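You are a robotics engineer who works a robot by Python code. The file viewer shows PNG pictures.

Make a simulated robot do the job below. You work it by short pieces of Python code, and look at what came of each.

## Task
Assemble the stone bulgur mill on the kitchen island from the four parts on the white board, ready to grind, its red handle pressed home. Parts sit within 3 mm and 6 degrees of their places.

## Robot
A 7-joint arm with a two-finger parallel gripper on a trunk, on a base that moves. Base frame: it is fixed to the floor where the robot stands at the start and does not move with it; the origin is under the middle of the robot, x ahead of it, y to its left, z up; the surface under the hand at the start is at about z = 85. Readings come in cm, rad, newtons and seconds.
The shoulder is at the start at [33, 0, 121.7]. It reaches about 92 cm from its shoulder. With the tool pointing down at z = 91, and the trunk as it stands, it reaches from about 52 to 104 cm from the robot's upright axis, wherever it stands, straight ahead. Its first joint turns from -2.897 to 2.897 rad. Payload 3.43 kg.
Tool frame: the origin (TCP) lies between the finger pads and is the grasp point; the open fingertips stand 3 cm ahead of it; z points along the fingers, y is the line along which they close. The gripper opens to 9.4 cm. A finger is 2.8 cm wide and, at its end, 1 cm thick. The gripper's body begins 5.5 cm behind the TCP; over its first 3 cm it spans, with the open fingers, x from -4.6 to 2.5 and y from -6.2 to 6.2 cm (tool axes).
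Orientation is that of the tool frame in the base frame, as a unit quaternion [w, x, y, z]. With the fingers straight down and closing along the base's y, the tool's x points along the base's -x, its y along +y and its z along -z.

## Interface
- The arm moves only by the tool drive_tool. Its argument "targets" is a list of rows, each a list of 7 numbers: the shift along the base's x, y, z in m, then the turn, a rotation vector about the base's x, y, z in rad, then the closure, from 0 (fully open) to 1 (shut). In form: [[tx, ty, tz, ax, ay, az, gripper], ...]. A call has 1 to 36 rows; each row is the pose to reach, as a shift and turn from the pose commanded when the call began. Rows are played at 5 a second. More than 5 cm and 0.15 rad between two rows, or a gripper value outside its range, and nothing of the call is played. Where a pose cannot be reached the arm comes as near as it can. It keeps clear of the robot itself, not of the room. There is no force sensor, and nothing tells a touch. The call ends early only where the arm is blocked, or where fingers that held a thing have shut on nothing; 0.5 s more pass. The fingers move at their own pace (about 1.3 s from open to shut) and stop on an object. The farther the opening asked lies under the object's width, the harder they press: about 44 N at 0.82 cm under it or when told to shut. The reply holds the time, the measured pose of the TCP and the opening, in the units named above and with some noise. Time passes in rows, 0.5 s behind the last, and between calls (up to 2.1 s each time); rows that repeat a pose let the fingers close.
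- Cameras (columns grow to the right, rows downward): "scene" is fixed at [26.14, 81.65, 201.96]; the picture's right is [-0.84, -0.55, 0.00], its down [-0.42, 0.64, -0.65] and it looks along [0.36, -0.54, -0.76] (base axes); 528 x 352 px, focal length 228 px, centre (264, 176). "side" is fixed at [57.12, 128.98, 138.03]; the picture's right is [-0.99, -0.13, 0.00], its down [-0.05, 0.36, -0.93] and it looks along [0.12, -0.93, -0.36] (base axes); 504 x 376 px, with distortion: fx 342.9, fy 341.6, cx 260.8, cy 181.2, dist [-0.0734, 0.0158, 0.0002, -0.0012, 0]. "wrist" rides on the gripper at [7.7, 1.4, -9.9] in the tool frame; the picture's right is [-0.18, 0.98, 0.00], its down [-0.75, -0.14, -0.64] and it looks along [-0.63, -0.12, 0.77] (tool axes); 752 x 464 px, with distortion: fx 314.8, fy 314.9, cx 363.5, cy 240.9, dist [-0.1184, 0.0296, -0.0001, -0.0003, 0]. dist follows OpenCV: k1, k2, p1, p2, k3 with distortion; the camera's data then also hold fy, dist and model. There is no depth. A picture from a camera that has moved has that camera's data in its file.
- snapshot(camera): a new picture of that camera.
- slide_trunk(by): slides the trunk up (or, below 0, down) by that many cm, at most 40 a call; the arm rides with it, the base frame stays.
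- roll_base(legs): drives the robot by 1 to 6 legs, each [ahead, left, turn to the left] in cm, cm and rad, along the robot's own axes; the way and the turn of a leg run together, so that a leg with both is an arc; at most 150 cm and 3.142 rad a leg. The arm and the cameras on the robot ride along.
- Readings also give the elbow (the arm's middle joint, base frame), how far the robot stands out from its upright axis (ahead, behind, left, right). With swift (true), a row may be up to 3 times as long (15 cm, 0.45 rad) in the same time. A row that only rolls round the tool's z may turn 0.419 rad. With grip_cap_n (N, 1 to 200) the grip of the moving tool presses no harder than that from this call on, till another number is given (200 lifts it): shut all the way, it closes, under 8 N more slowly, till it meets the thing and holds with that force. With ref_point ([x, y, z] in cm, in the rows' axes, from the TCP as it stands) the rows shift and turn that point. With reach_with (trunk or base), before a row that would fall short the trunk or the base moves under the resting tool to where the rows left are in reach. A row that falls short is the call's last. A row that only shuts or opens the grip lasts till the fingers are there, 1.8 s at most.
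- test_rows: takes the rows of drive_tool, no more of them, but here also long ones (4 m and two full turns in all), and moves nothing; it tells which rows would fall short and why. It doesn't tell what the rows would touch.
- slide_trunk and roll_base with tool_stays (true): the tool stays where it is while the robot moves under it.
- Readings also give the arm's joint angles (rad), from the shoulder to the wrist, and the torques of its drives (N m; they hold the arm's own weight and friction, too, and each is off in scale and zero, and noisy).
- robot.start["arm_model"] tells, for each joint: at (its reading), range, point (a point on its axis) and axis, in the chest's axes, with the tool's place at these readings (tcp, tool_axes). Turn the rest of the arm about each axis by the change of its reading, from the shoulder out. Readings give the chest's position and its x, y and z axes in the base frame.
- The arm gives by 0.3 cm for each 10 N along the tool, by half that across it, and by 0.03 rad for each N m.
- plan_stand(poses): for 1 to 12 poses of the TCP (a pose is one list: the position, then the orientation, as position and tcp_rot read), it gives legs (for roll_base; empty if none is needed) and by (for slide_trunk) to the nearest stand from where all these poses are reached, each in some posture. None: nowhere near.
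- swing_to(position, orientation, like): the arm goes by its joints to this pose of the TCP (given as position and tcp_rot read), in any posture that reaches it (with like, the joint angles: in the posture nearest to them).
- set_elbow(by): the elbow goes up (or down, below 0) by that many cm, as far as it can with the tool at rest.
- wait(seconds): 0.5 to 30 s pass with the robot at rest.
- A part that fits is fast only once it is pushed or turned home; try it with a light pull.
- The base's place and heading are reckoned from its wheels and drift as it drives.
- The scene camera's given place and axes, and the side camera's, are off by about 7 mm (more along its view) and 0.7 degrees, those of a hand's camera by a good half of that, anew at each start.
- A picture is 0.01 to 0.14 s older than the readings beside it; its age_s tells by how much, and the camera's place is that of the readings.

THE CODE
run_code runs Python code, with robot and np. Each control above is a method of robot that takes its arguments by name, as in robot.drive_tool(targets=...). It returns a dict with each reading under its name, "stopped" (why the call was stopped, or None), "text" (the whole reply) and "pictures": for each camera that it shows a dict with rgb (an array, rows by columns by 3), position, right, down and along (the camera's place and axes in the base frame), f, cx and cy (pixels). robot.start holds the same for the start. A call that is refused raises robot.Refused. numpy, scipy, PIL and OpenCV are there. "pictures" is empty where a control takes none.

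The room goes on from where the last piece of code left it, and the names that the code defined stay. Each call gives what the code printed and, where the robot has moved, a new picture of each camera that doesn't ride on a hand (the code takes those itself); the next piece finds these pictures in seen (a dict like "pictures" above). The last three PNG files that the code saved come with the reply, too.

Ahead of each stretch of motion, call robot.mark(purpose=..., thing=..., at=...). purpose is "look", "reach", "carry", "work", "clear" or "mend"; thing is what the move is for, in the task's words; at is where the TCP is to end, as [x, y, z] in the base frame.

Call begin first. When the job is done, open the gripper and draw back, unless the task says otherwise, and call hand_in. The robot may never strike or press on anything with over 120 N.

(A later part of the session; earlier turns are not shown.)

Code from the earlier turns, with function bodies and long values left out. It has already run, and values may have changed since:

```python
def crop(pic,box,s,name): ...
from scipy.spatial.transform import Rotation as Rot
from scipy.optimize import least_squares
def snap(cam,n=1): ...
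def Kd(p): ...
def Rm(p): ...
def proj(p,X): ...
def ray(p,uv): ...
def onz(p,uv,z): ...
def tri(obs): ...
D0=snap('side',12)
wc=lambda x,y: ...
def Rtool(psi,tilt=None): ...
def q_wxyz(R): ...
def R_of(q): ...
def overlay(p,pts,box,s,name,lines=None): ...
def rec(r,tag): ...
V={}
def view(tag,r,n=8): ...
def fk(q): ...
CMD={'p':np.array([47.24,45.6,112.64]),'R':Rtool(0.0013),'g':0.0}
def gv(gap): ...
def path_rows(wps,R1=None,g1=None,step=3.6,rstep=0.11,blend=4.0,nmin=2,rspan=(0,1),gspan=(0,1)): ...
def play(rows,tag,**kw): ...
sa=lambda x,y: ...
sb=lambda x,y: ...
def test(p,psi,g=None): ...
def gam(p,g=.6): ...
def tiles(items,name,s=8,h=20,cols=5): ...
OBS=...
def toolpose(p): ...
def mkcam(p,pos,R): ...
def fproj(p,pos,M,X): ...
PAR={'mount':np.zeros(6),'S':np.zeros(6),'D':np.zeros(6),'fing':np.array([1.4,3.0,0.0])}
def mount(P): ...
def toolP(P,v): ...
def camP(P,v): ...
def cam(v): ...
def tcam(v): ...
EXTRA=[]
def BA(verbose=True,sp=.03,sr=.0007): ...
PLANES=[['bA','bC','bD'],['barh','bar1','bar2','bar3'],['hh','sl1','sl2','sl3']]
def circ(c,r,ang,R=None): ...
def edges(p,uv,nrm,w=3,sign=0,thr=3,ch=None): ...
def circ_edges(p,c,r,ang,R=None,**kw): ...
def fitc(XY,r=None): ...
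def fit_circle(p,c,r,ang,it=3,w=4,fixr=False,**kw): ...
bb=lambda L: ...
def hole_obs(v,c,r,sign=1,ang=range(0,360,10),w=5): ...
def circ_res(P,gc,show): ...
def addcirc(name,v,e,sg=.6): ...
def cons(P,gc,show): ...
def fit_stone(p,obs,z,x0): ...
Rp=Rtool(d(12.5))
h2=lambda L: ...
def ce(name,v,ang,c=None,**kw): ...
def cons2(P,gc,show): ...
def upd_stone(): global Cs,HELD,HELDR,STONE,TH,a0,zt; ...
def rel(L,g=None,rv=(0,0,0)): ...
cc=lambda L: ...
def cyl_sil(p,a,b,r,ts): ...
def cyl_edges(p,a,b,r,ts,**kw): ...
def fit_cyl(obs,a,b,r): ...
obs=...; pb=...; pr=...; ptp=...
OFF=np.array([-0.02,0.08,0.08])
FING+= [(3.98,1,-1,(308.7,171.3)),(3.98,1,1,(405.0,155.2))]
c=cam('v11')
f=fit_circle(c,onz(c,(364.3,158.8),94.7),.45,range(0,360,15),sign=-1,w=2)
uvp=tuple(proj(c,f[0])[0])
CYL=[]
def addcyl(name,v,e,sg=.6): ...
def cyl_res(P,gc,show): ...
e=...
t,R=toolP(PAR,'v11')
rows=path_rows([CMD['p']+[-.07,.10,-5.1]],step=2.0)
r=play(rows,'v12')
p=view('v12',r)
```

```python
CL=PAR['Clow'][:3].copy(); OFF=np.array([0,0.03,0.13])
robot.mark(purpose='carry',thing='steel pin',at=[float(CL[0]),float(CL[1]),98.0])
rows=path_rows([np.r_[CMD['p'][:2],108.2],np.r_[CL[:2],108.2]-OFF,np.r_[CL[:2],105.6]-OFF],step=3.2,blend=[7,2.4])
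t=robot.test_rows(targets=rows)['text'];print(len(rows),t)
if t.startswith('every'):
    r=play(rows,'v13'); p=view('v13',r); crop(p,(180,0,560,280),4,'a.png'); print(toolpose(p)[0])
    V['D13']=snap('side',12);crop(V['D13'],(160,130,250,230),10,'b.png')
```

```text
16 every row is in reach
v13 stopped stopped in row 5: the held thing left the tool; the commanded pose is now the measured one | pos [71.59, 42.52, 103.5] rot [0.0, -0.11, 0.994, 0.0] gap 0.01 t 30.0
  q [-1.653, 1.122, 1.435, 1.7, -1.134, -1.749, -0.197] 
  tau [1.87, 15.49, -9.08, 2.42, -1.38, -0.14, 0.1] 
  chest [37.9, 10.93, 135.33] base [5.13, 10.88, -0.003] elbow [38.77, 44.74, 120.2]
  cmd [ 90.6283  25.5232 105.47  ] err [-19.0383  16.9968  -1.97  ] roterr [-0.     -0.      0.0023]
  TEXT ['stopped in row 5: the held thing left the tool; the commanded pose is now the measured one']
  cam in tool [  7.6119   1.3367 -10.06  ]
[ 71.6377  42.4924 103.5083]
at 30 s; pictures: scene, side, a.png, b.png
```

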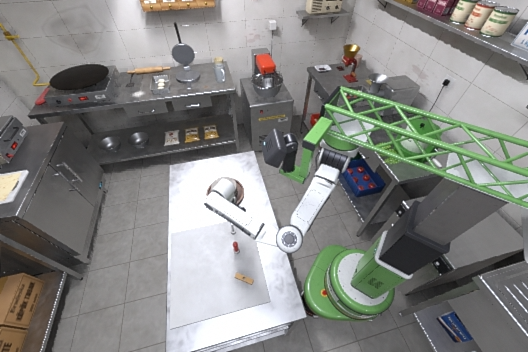

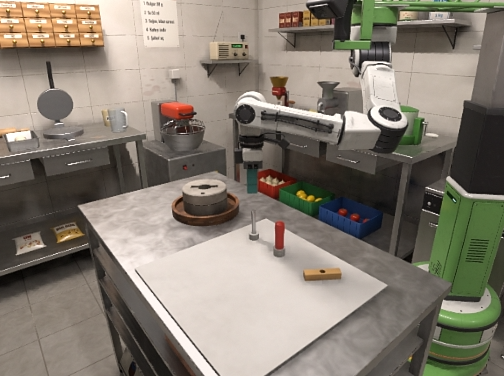

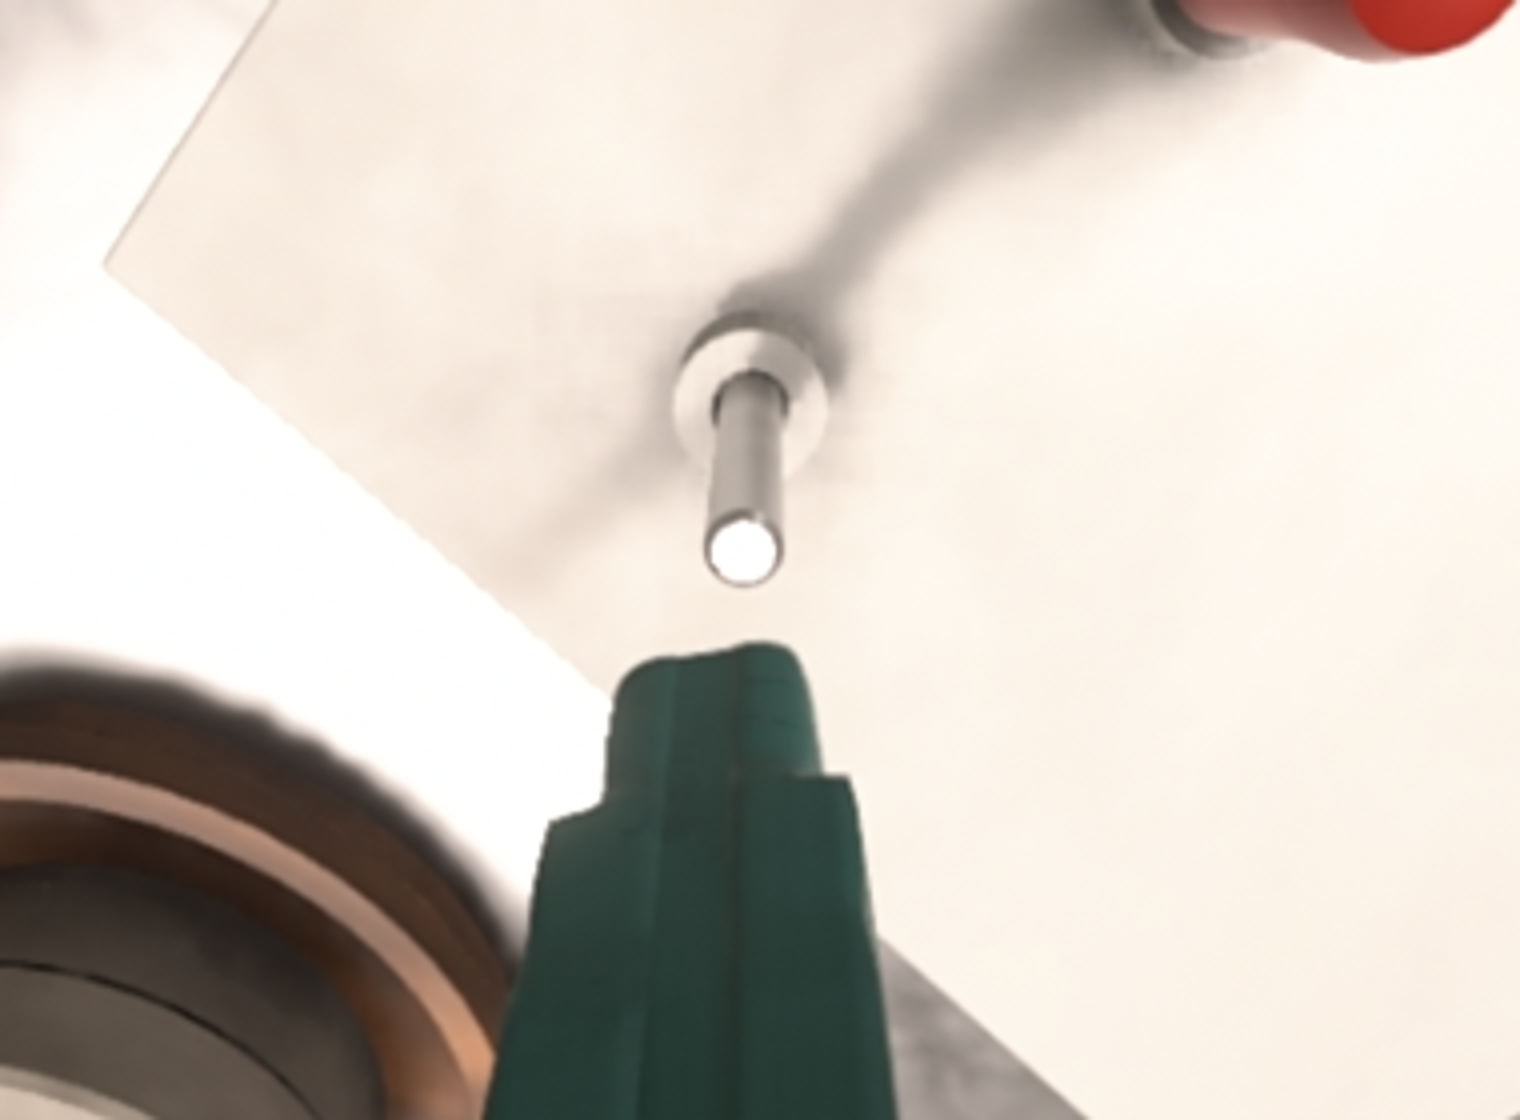

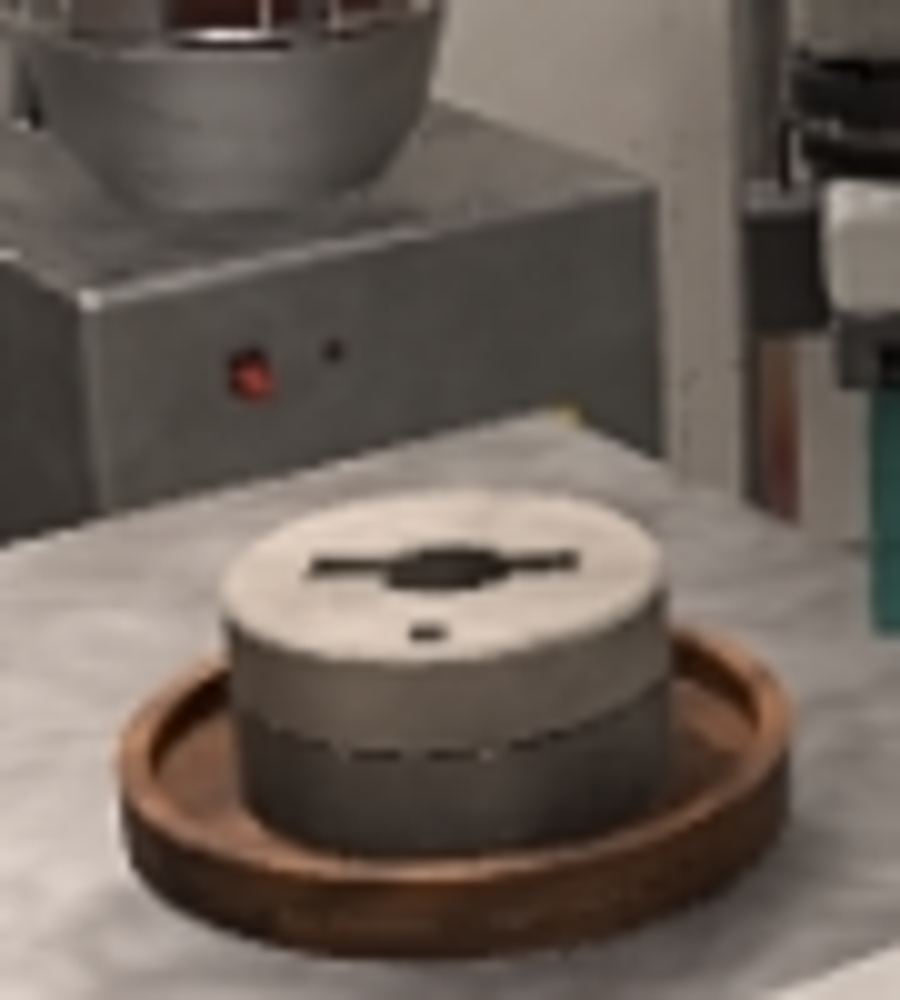

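```python
CMD['p']=(np.array(r['position'])+toolpose(V['v13'])[0])/2;CMD['R']=R_of(r['tcp_rot']);CMD['g']=1.0
c=cam('v13')
print('corner',onz(c,(180+103/4-.5,265/4-.5),PAR['XbA'][2]),PAR['XbA'])
f=fit_circle(c,onz(c,(180+743/4-.5,551/4-.5),94.85),.45,range(0,360,15),sign=-1,w=2);print('top now',f[:3],PAR['Xptop'])
for v in['v11','v12','v13']:
    f=fit_circle(cam(v),[71.22,42.76,87.7],1.45,range(0,360,8),w=3,thr=2);print(v,'holder',f[:3],len(f[3]))
a=np.hstack([D0['rgb'][200:250,238:270],V['D13']['rgb'][200:250,238:270]]);crop(a,(0,0,64,50),16,'a.png')
tc=gam(tcam('v12'),.55)
L=[proj(tc,[[1.37,s*.555,z] for z in np.linspace(-3,2.94,9)]) for s in(-1,1)]
overlay(tc,proj(tc,[[1.37,s*.555,z] for z in (0,1,2,2.94) for s in(-1,1)]),(290,140,430,300),7,'b.png',L)
crop(gam(V['v11'],.55),(230,140,500,330),5,'c.png')
```

```text
corner [69.1644 29.77   85.907 ] [69.0909 29.8266 85.907 ]
top now (array([71.364 , 42.6543, 94.85  ]), np.float64(0.4675201154958009), np.float64(0.0029531526979667544)) [71.1918 42.8014 94.8521]
v11 holder (array([71.1889, 42.7883, 87.7   ]), np.float64(1.4727378434730867), np.float64(0.006546276150290575)) 40
v12 holder (array([71.3021, 42.8173, 87.7   ]), np.float64(1.4893418534491287), np.float64(0.004615298915431776)) 33
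v13 holder (array([71.2639, 42.7811, 87.7   ]), np.float64(1.4798474611721126), np.float64(0.00725283626461215)) 40
at 30 s; pictures: a.png, b.png, c.png
```

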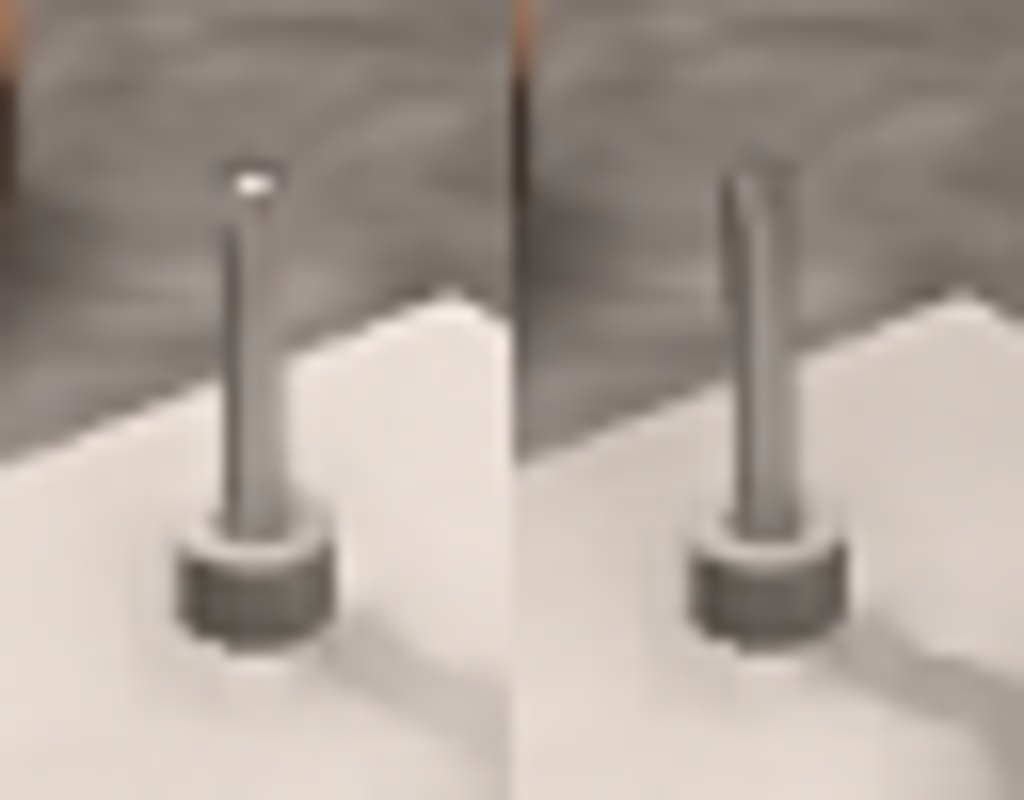

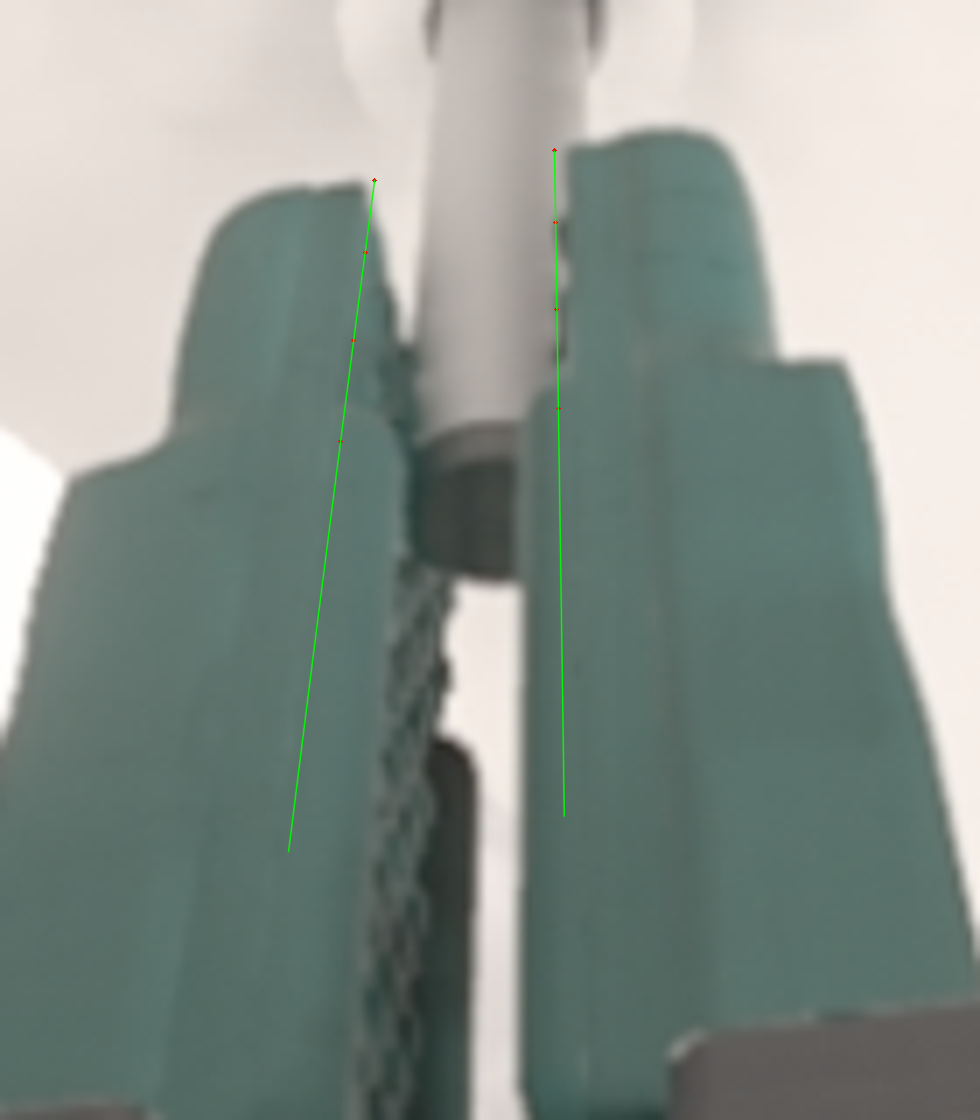

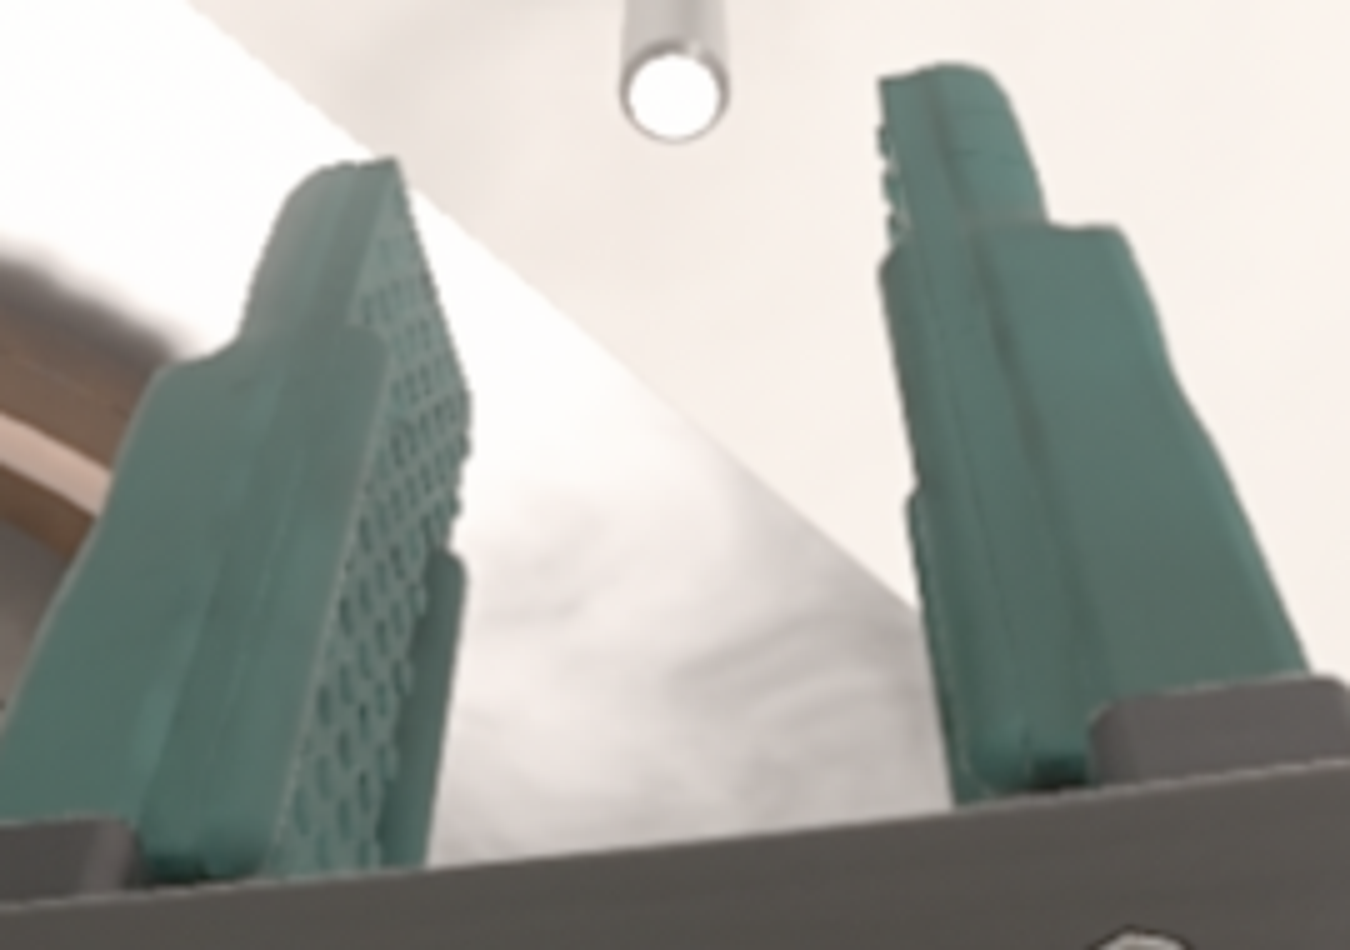

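```python
tp=np.array([71.28,42.71,94.6])
robot.mark(purpose='mend',thing='steel pin',at=tp.tolist())
rows=path_rows([np.r_[tp[:2],100],tp],Rp,gv(3.5),step=1.5,blend=2,gspan=(0,.05))
r=play(rows,'v14'); p=view('v14',r); crop(gam(p,.7),(230,60,500,330),4,'a.png'); print(toolpose(p)[0])
```

```text
v14 stopped None | pos [71.31, 42.79, 94.67] rot [-0.001, -0.11, 0.994, -0.001] gap 3.49 t 32.0
  q [-1.681, 1.014, 1.546, 1.597, -1.014, -1.607, -0.12] 
  tau [1.82, 14.5, -8.4, 3.44, -1.27, 0.09, 0.1] 
  chest [37.87, 10.94, 135.42] base [5.13, 10.88, -0.003] elbow [38.26, 42.85, 116.2]
  cmd [71.28 42.71 94.6 ] err [0.03 0.08 0.07] roterr [-0.0022  0.0018  0.0023]
  cam in tool [ 7.6458  1.3116 -9.9155]
[71.3549 42.7207 94.5528]
at 32 s; pictures: scene, side, a.png
```

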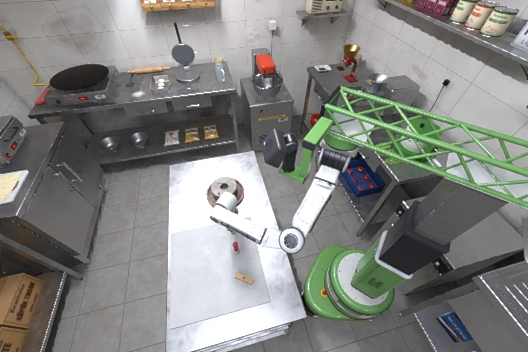

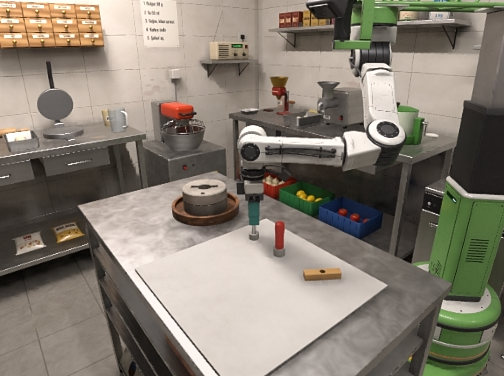

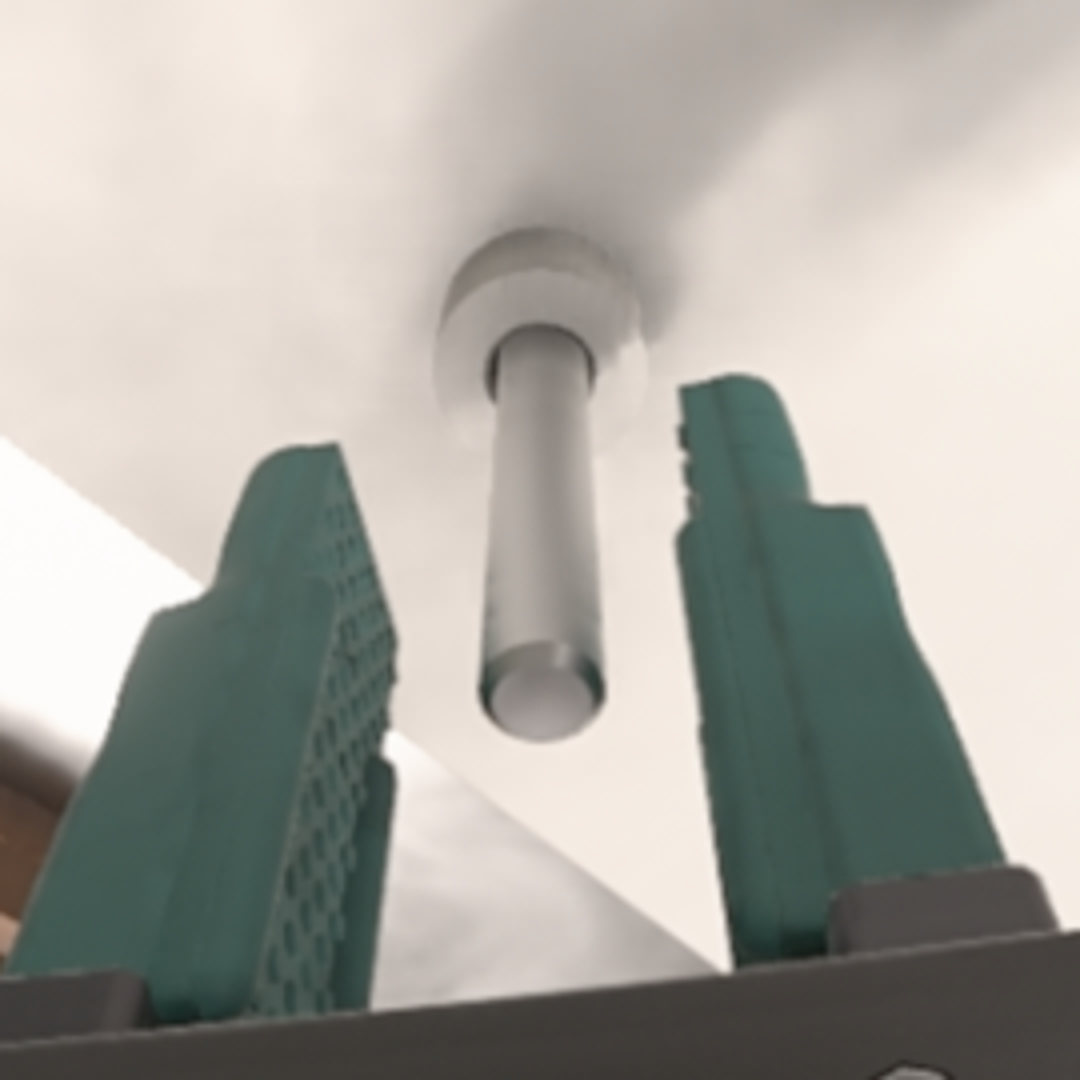

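```python
tc=tcam('v14');print('top',onz(tc,(365.25,235.25),-.2),'holder',fit_circle(tc,[0,0,6.95],1.48,range(-90,91,8),w=3,thr=1.5)[:3])
r=play(rel([(0,0,0),(0,0,0)],1.0),'v15'); p=view('v15',r)
r=play(rel([(0,0,.2),(0,0,.5),(0,0,.8)]),'v16'); p=view('v16',r)
crop(np.hstack([gam(V[v],.7)['rgb'][90:300,300:430] for v in('v14','v15','v16')]),(0,0,390,210),4,'a.png')
```

```text
top [-0.0862  0.1558 -0.2   ] holder (array([-0.0104,  0.1138,  6.95  ]), np.float64(1.490255773690659), np.float64(0.005716501558302278))
v15 stopped None | pos [71.31, 42.88, 94.63] rot [-0.001, -0.11, 0.994, 0.0] gap 1.11 t 33.2
  q [-1.681, 1.016, 1.546, 1.599, -1.014, -1.607, -0.122] 
  tau [1.79, 15.04, -8.15, 3.7, -1.38, 0.02, 0.03] 
  chest [37.87, 10.94, 135.42] base [5.13, 10.88, -0.003] elbow [38.26, 42.85, 116.2]
  cmd [71.28 42.71 94.6 ] err [0.03 0.17 0.03] roterr [-0.0002  0.002   0.0023]
  cam in tool [  7.7527   1.2122 -10.1443]
v16 stopped None | pos [71.29, 42.8, 95.4] rot [-0.001, -0.11, 0.994, 0.0] gap 1.11 t 34.1
  q [-1.679, 1.023, 1.536, 1.609, -1.023, -1.621, -0.127] 
  tau [2.26, 15.24, -8.9, 3.76, -1.64, -0.04, 0.04] 
  chest [37.87, 10.94, 135.42] base [5.13, 10.88, -0.003] elbow [38.25, 42.92, 116.28]
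  cmd [71.28 42.71 95.4 ] err [0.01 0.09 0.  ] roterr [-0.0002  0.002   0.0023]
  cam in tool [  7.6646   1.2847 -10.0945]
at 34 s; pictures: scene, side, a.png
```

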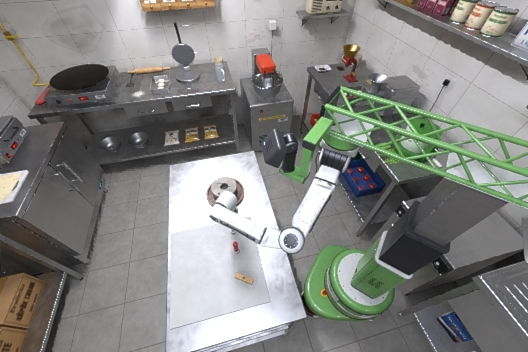

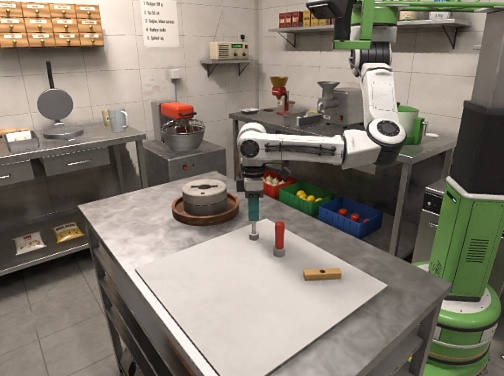

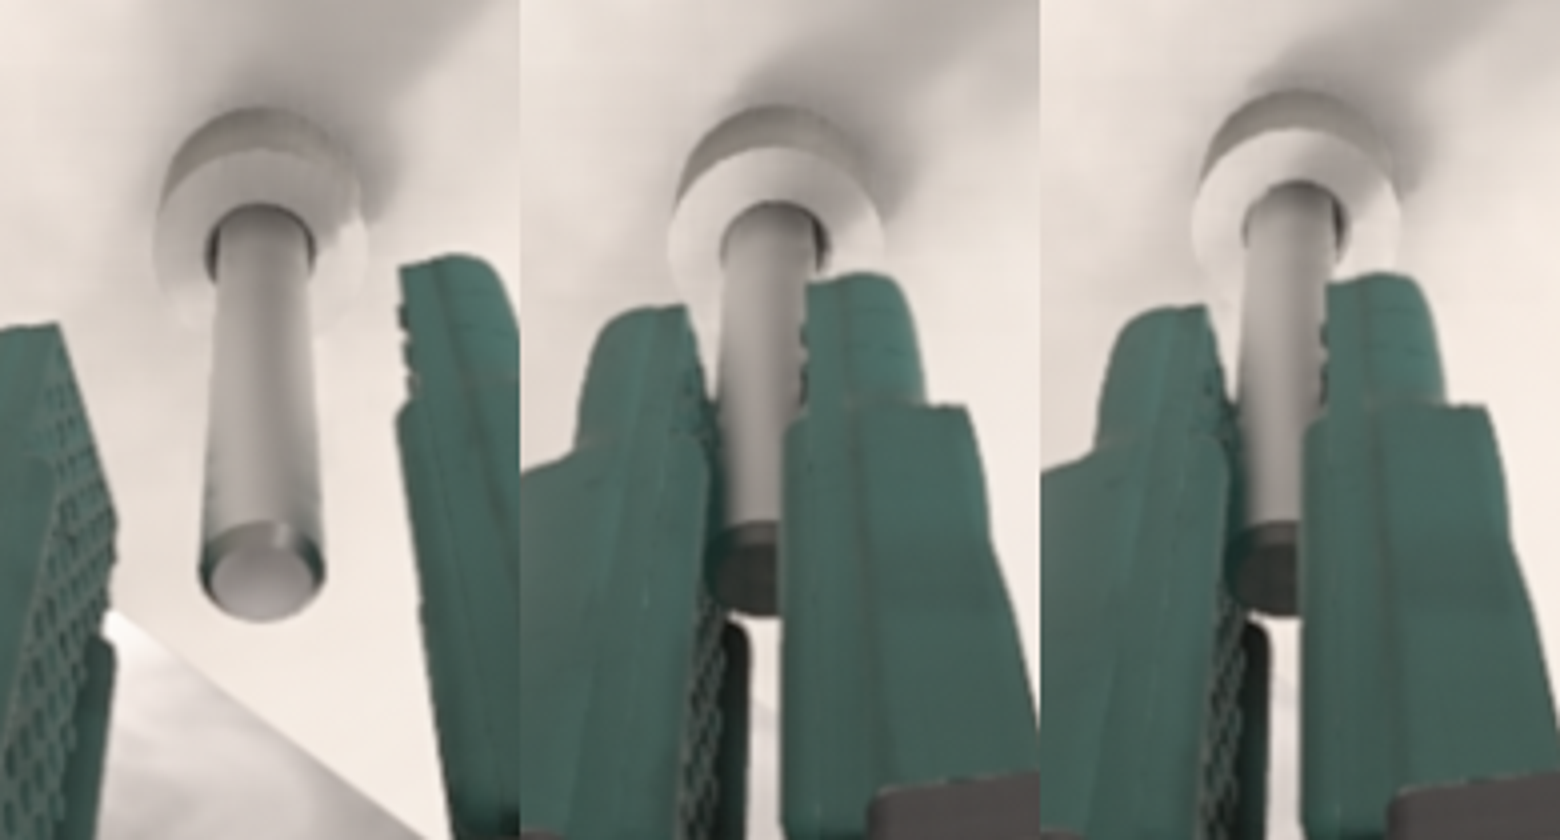

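```python
robot.mark(purpose='carry',thing='steel pin',at=[float(CL[0]),float(CL[1]),96.5])
r=play(rel([(0,.04,.3),(0,.06,.7),(0,.06,1.2),(0,.06,1.8),(0,.06,2.5)]),'v17'); p=view('v17',r)
V['D17']=snap('side',12)
crop(np.hstack([gam(V[v],.7)['rgb'][90:300,300:430] for v in('v16','v17')]),(0,0,260,210),4,'a.png');crop(V['D17'],(220,170,300,260),9,'b.png')
```

```text
v17 stopped None | pos [71.24, 42.72, 97.92] rot [-0.001, -0.11, 0.994, -0.001] gap 1.11 t 35.5
  q [-1.677, 1.049, 1.504, 1.642, -1.052, -1.667, -0.143] 
  tau [2.1, 15.93, -9.37, 3.23, -1.49, -0.15, 0.08] 
  chest [37.88, 10.94, 135.42] base [5.13, 10.88, -0.003] elbow [38.0, 43.17, 117.07]
  cmd [71.28 42.77 97.9 ] err [-0.04 -0.05  0.02] roterr [-0.0022  0.0018  0.0023]
  cam in tool [  7.6342   1.2268 -10.0154]
at 36 s; pictures: scene, side, a.png, b.png
```

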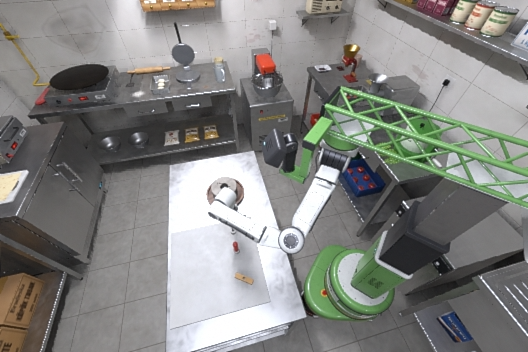

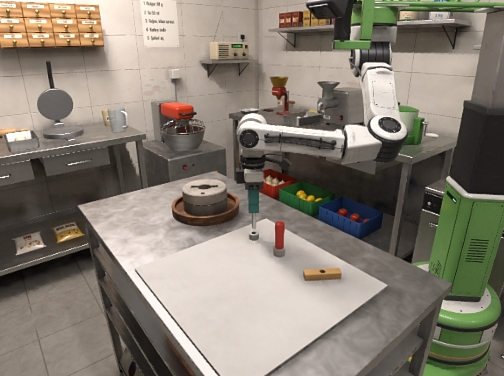

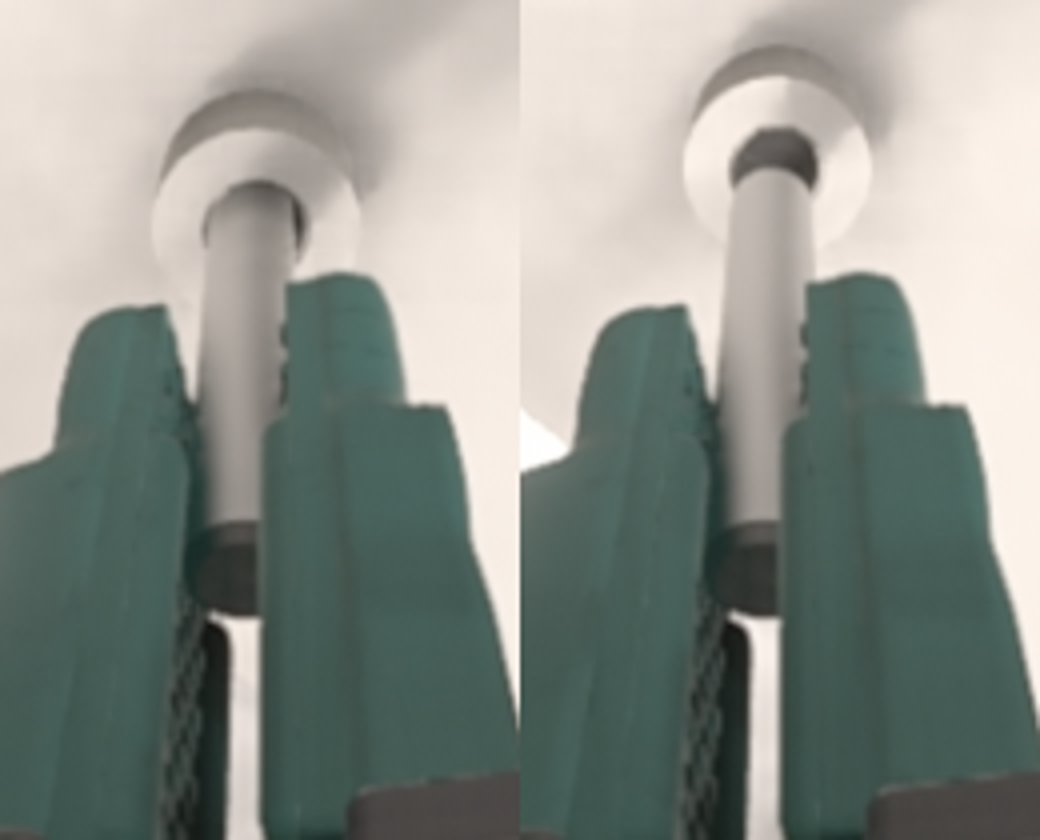

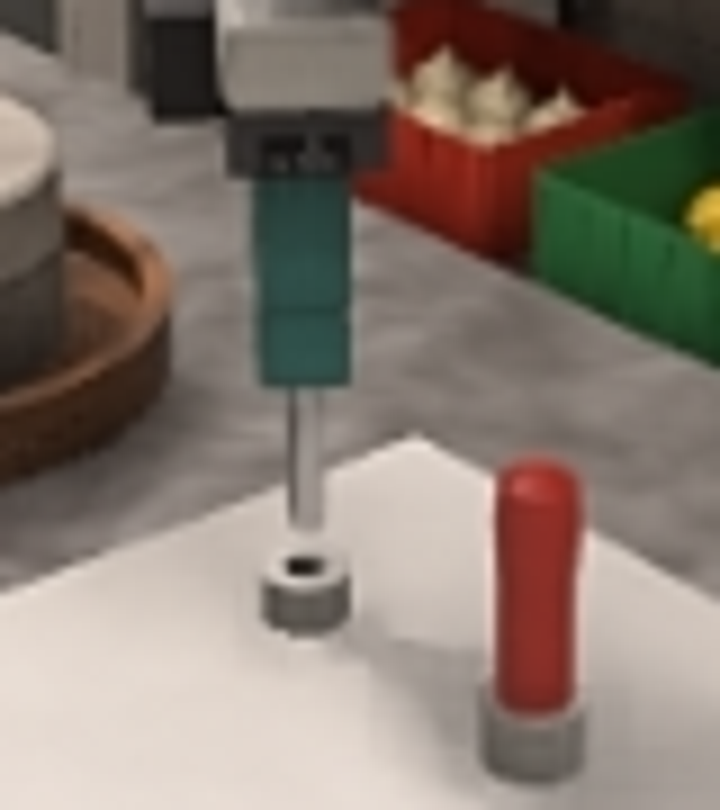

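```python
OFF=np.array([0,0.03,0.03])
rows=path_rows([CMD['p']+[2,-2,8.8],np.r_[CL[:2],106.7]-OFF,np.r_[CL[:2],103.2]-OFF],step=2.9,blend=[7,3.0])
t=robot.test_rows(targets=rows)['text'];print(len(rows),t)
if t.startswith('every'):
    r=play(rows,'v18'); p=view('v18',r); crop(p,(180,0,560,280),4,'a.png'); print(toolpose(p)[0])
    V['D18']=snap('side',12);crop(V['D18'],(160,130,250,230),10,'b.png')
```

```text
16 every row is in reach
v18 stopped None | pos [90.64, 25.55, 103.19] rot [-0.001, -0.11, 0.994, -0.001] gap 1.11 t 39.0
  q [-0.99, 1.183, 1.365, 1.339, -1.145, -1.67, -0.508] 
  tau [2.01, 19.07, -9.17, 2.51, -1.35, 0.09, 0.1] 
  chest [38.01, 10.92, 135.41] base [5.13, 10.88, -0.003] elbow [59.95, 37.76, 122.01]
  cmd [ 90.6283  25.5232 103.17  ] err [0.0117 0.0268 0.02  ] roterr [-0.0022  0.0018  0.0023]
  cam in tool [  7.6094   1.2927 -10.1255]
[ 90.71    25.479  103.2715]
at 39 s; pictures: scene, side, a.png, b.png
```

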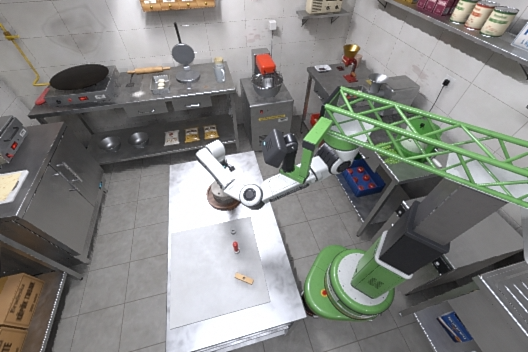

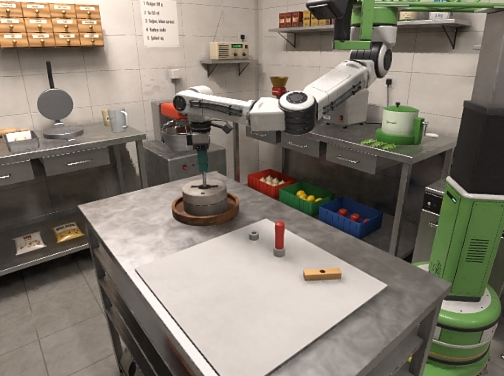

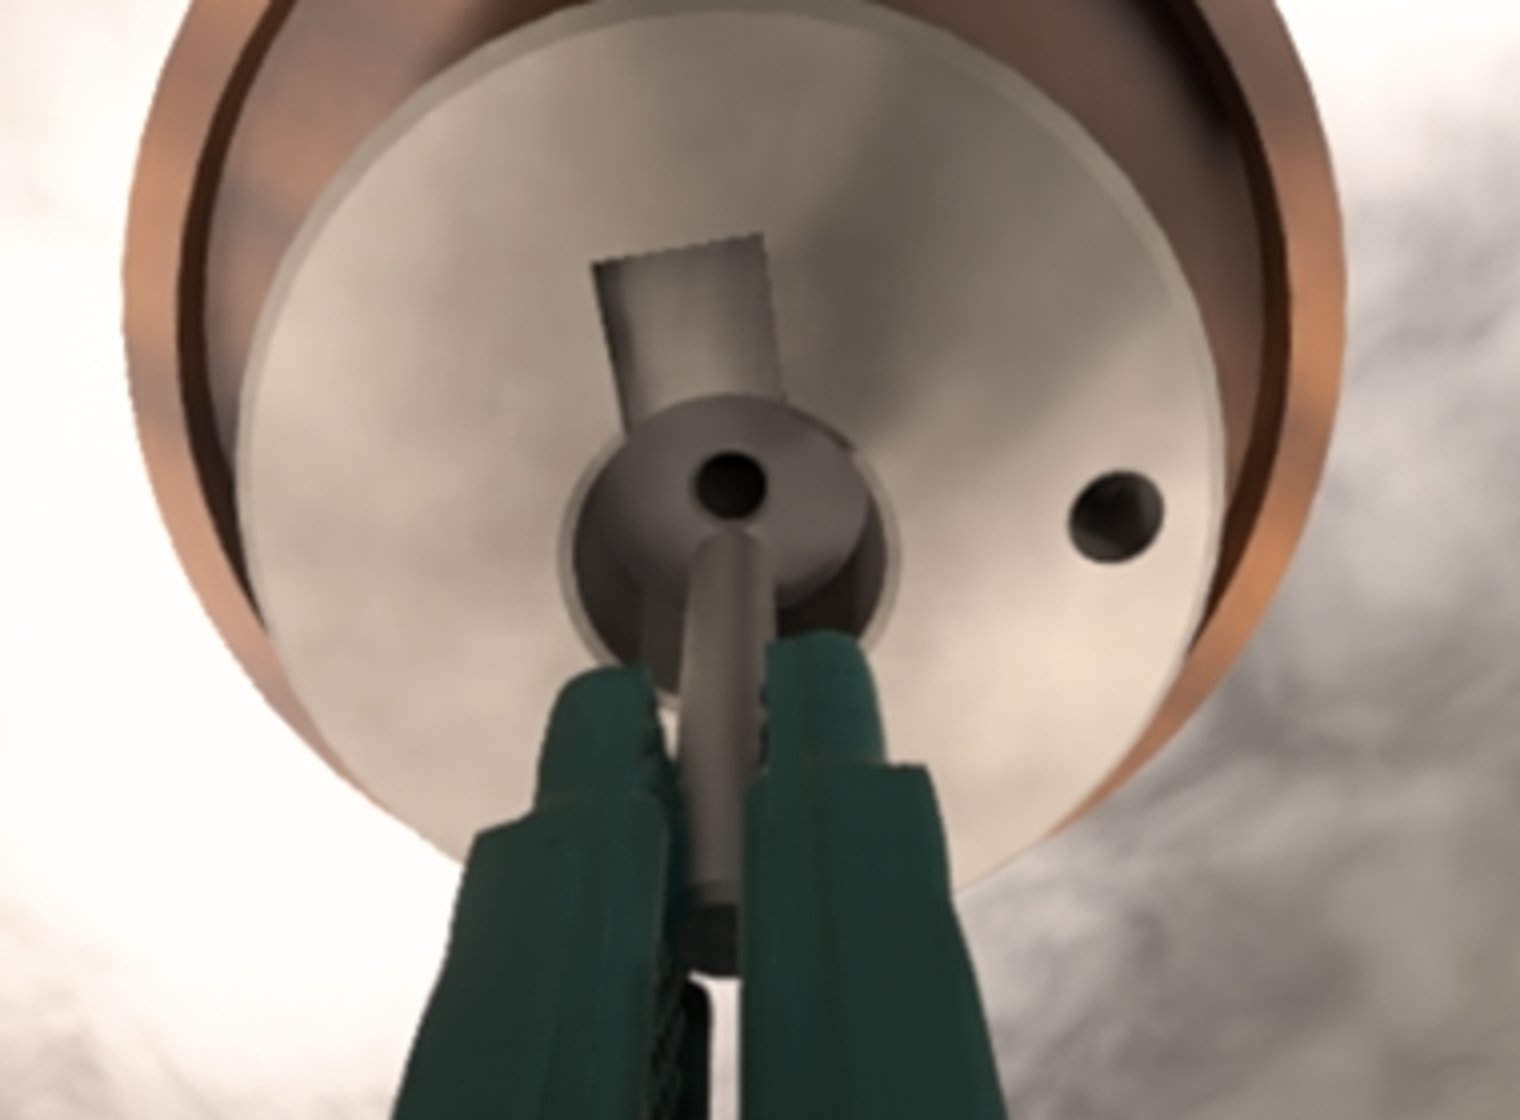

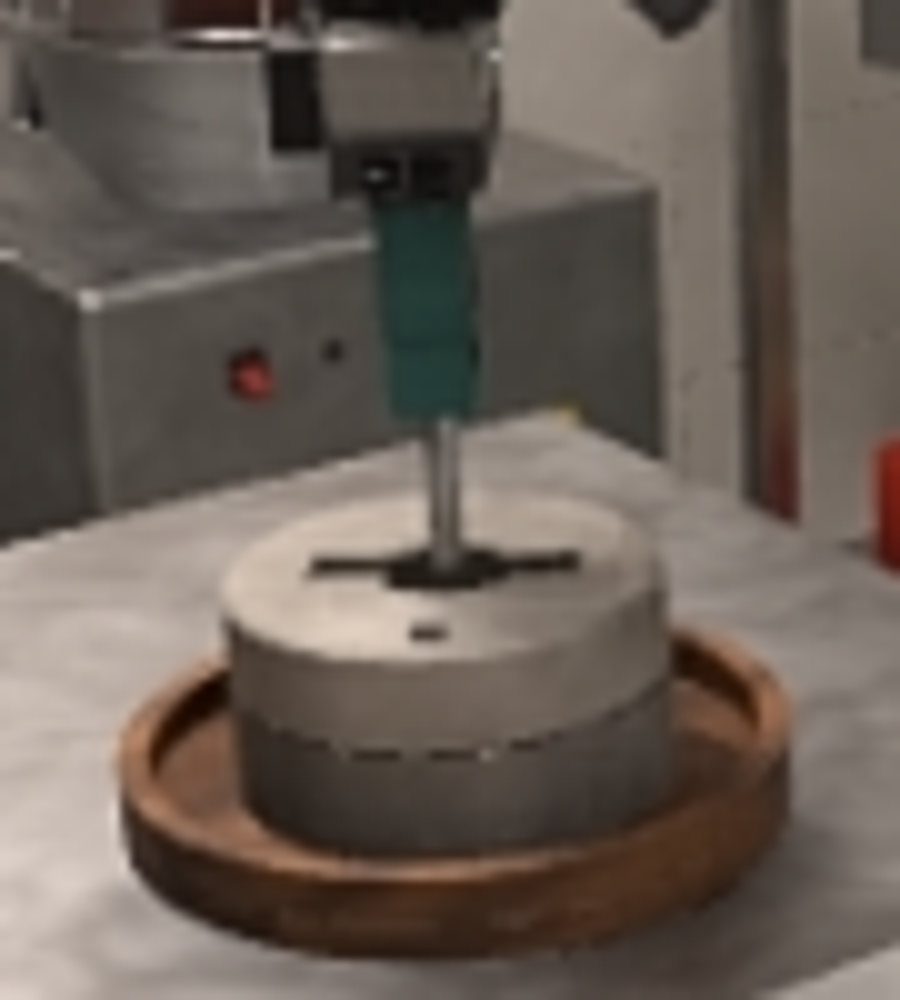

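```python
A=np.arange(0,360,4)
def addtray(v,ymax=125):
    e=ce('Cto',v,A,w=3,ch=(1,0,-1),sign=-1,thr=5);e=e[(e[:,1]>4)&(e[:,1]<ymax+45)];addcirc('Cto',v,e,.8)
    e=ce('Cti',v,A,w=3,sign=1,thr=6);e=e[(e[:,1]>4)&(e[:,1]<ymax)];addcirc('Cti',v,e,.8)
    e=ce('Ctf',v,A,w=3,sign=-1,thr=6);e=e[(e[:,1]>4)&(e[:,1]<ymax-15)];addcirc('Ctf',v,e,.8)
addtray('v18')
addcirc('Chi','v18',ce('Chi','v18',range(-110,135,12),w=3,sign=1),.6)
c=cam('v18');q=lambda x,y:(180+x/4-.5,y/4-.5)
OBS['Psl1']={'v18':q(591,263),'v10':(456.6,88.1)};OBS['Psl2']={'v18':q(764,233),'v10':(537.2,78.3)}
OBS['Phh']={'v18':hole_obs('v18',onz(c,q(1116,516),94.5),.71)[0],'v10':hole_obs('v10',onz(cam('v10'),(638.5,195.5),94.5),.71)[0],'D13':(160+42.8-.5,130+63.3-.5)}
PLANES.append(['Psl1','Psl2','Phh'])
def cons3(P,gc,show):
    return np.array([(np.linalg.norm(P['X'+a]-P['X'+b])-np.linalg.norm(P['XP'+a]-P['XP'+b]))/.01 for a,b in[('sl1','sl2'),('sl1','hh'),('sl2','hh')]]+[((P['XPhh'][2]-P['Clow'][2])-(P['Xhh'][2]-P['XbA'][2]))/.03])
EXTRA[:]=[circ_res,cons,cons2,cyl_res,cons3]
import io,contextlib
def qBA(show,**k):
    b=io.StringIO()
    with contextlib.redirect_stdout(b): BA(show,sp=.06,sr=.0013)
    for l in b.getvalue().split('\n'):
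        if l.startswith(('  circ','  cyl')) and not any(t in l for t in k.get('v',[])): continue
        print(l)
qBA(['mount','Clow','v18','XbA','Chi','XPhh','XPsl1','XPsl2','Xptop'],v=['v18'])
t,R=toolP(PAR,'v18');print('tool',t,t-CMD['p'],'hole in tool',R.inv().apply(PAR['Clow'][:3]-t), R.apply([0,0,1]))
def placed():
    Cs=(PAR['Xsl2']+PAR['Xsl3'])/2; dv=PAR['Xsl3']-PAR['Xsl1']; Rs=Rot.from_euler('z',np.arctan2(dv[1],dv[0]))
    S={k:Rs.inv().apply(PAR['X'+k]-Cs) for k in['sl1','sl2','hh']}
    return least_squares(lambda x:np.concatenate([Rot.from_euler('z',x[2]).apply(S[k])[:2]+x[:2]-PAR['XP'+k][:2] for k in S]),[90,25,.2]).x
x=placed();print('upper stone',x,np.rad2deg(x[2]),x[:2]-PAR['Clow'][:2])
zu=PAR['XPhh'][2];c=cam('v18')
print('eye',fit_circle(c,[*x[:2],zu-.2],2.38,list(range(65,150,5))+list(range(235,320,5)),w=2,sign=1)[:3])
tc=tcam('v17')
for z in(8.5,8.6,8.7): print('tip',fit_circle(tc,[0,0,z],.594,range(-45,66,6),w=3,sign=-1,fixr=True)[:3])
print('top',fit_circle(tc,[0,0,-.1],.594,range(-45,15,6),w=3,sign=1,fixr=True)[:3])
print('holder v15',fit_circle(tcam('v15'),[0,0,6.93],1.48,range(-90,91,8),w=3,thr=1.5)[:3])
```

```text
res bA v1 [-0.4847  0.7568]
fing [ 0.1 -0.3  0.7  0.9 -0.3  0.4 -0.5 -0.7 -0.4 -0.3 -0.1  0.5  0.5  0.4  0.6 -0.7  0.  -0.3 -0.4  0.1]
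  circ Cto v18 32 -0.02 0.12
  circ Cti v18 24 0.05 0.1
  circ Ctf v18 19 -0.03 0.11
  circ Chi v18 21 0.03 0.12
cost 56.04520865569948 789
mount [-0.5427  0.0572  0.6812  0.0059  0.0061 -0.0073] +- [0.051 0.021 0.13  0.001 0.001 0.001]
XbA [69.0931 29.8051 85.9081] +- [0.066 0.062 0.146]
Clow [90.6779 25.5105 90.7683  7.5164] +- [0.063 0.036 0.137 0.02 ]
Chi [90.6778 25.5098 90.6317  0.6227] +- [0.063 0.036 0.139 0.009]
Xptop [71.1969 42.7923 94.8517] +- [0.059 0.044 0.139]
v18 [-0.0911  0.0764  0.0228  0.0002  0.0004  0.0001] +- [0.037 0.036 0.041 0.001 0.001 0.001]
XPsl1 [86.4755 23.5242 94.5054] +- [0.062 0.036 0.147]
XPsl2 [86.0229 25.7729 94.5052] +- [0.061 0.037 0.147]
XPhh [89.5742 31.1961 94.5067] +- [0.065 0.048 0.146]

tool [ 90.6189  25.5554 103.2944] [-0.0094  0.0322  0.1244] hole in tool [-0.064  -0.0745 12.5259] [-0.0016  0.0011 -1.    ]
upper stone [90.6902 25.536   0.1973] 11.303523525767341 [0.0123 0.0255]
eye (array([90.6813, 25.5153, 94.3067]), np.float64(2.3672381240174114), np.float64(0.004765918546679071))
tip (array([ 0.0854, -0.0011,  8.5   ]), np.float64(0.594), np.float64(0.004247159261993261))
tip (array([ 0.0498, -0.0079,  8.6   ]), np.float64(0.594), np.float64(0.005647562035535847))
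tip (array([ 0.0148, -0.0157,  8.7   ]), np.float64(0.594), np.float64(0.005476501603332018))
top (array([-0.0089, -0.0602, -0.1   ]), np.float64(0.594), np.float64(0.010193564207114925))
holder v15 (array([0.0446, 0.0625, 6.93  ]), np.float64(1.4775750835404804), np.float64(0.0053024599927655736))
at 39 s; pictures: none, as the robot has not moved
```

```python
rows=path_rows([CMD['p']+[.11,-.04,-3.4]],step=1.4)
r=play(rows,'v19'); p=view('v19',r)
def local_pose(v,items,show=True):
    # pose of view v against the fixed model
    def res(x):
        P=dict(PAR);P[v]=x;a,b=camP(P,v);M=b.as_matrix();o=[x/[.1,.1,.1,.002,.002,.002]]
        for k,uv in items:
            if k[0]=='X': o.append((fproj(V[v],a,M,PAR[k])[0]-uv)/.2)
            else:
                c=PAR[k];X=onz(mkcam(V[v],a,b),uv,c[2]);o.append((np.linalg.norm(X[:,:2]-c[:2],axis=1)-c[3])/.04)
        return np.concatenate(o)
    s=least_squares(res,np.zeros(6),loss='soft_l1',x_scale=[.1]*3+[.002]*3);PAR[v]=s.x
    if show: print('local',s.x,'rms',np.sqrt(np.mean(s.fun**2)))
    return toolP(PAR,v)
def tray_items(v,ymax=110):
    o=[]
    e=ce('Cto',v,A,w=4,ch=(1,0,-1),sign=-1,thr=5);o.append(('Cto',e[(e[:,1]>4)&(e[:,1]<ymax+45)]))
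    e=ce('Cti',v,A,w=4,sign=1,thr=6);o.append(('Cti',e[(e[:,1]>4)&(e[:,1]<ymax)]))
    return o
it=tray_items('v19')+[('XPhh',hole_obs('v19',PAR['XPhh'],.71)[0])]
t,R=local_pose('v19',it);print('tool',t,'hole in tool',R.inv().apply(PAR['Clow'][:3]-t),R.apply([0,0,1]))
g=gam(cam('v19'),.55);overlay(g,None,(330,100,400,170),12,'a.png',[proj(g,circ(PAR['Clow'][:3],.75,np.arange(361)))])
```

```text
v19 stopped None | pos [90.79, 25.43, 99.74] rot [-0.001, -0.11, 0.994, -0.001] gap 1.11 t 40.3
  q [-0.984, 1.147, 1.403, 1.299, -1.119, -1.607, -0.49] 
  tau [1.36, 19.14, -8.99, 2.85, -1.36, 0.05, 0.08] 
  chest [37.96, 10.98, 135.44] base [5.13, 10.88, -0.003] elbow [59.75, 37.35, 120.85]
  cmd [90.7383 25.4832 99.77  ] err [ 0.0517 -0.0532 -0.03  ] roterr [-0.0022  0.0018  0.0023]
  cam in tool [  7.6646   1.2745 -10.0554]
local [-0.0934  0.1586  0.0464 -0.0004  0.001  -0.0005] rms 0.40049369556426184
tool [90.7172 25.478  99.7981] hole in tool [0.0109 0.0469 9.0298] [-0.002  -0.0012 -1.    ]
at 40 s; pictures: scene, side, a.png
```

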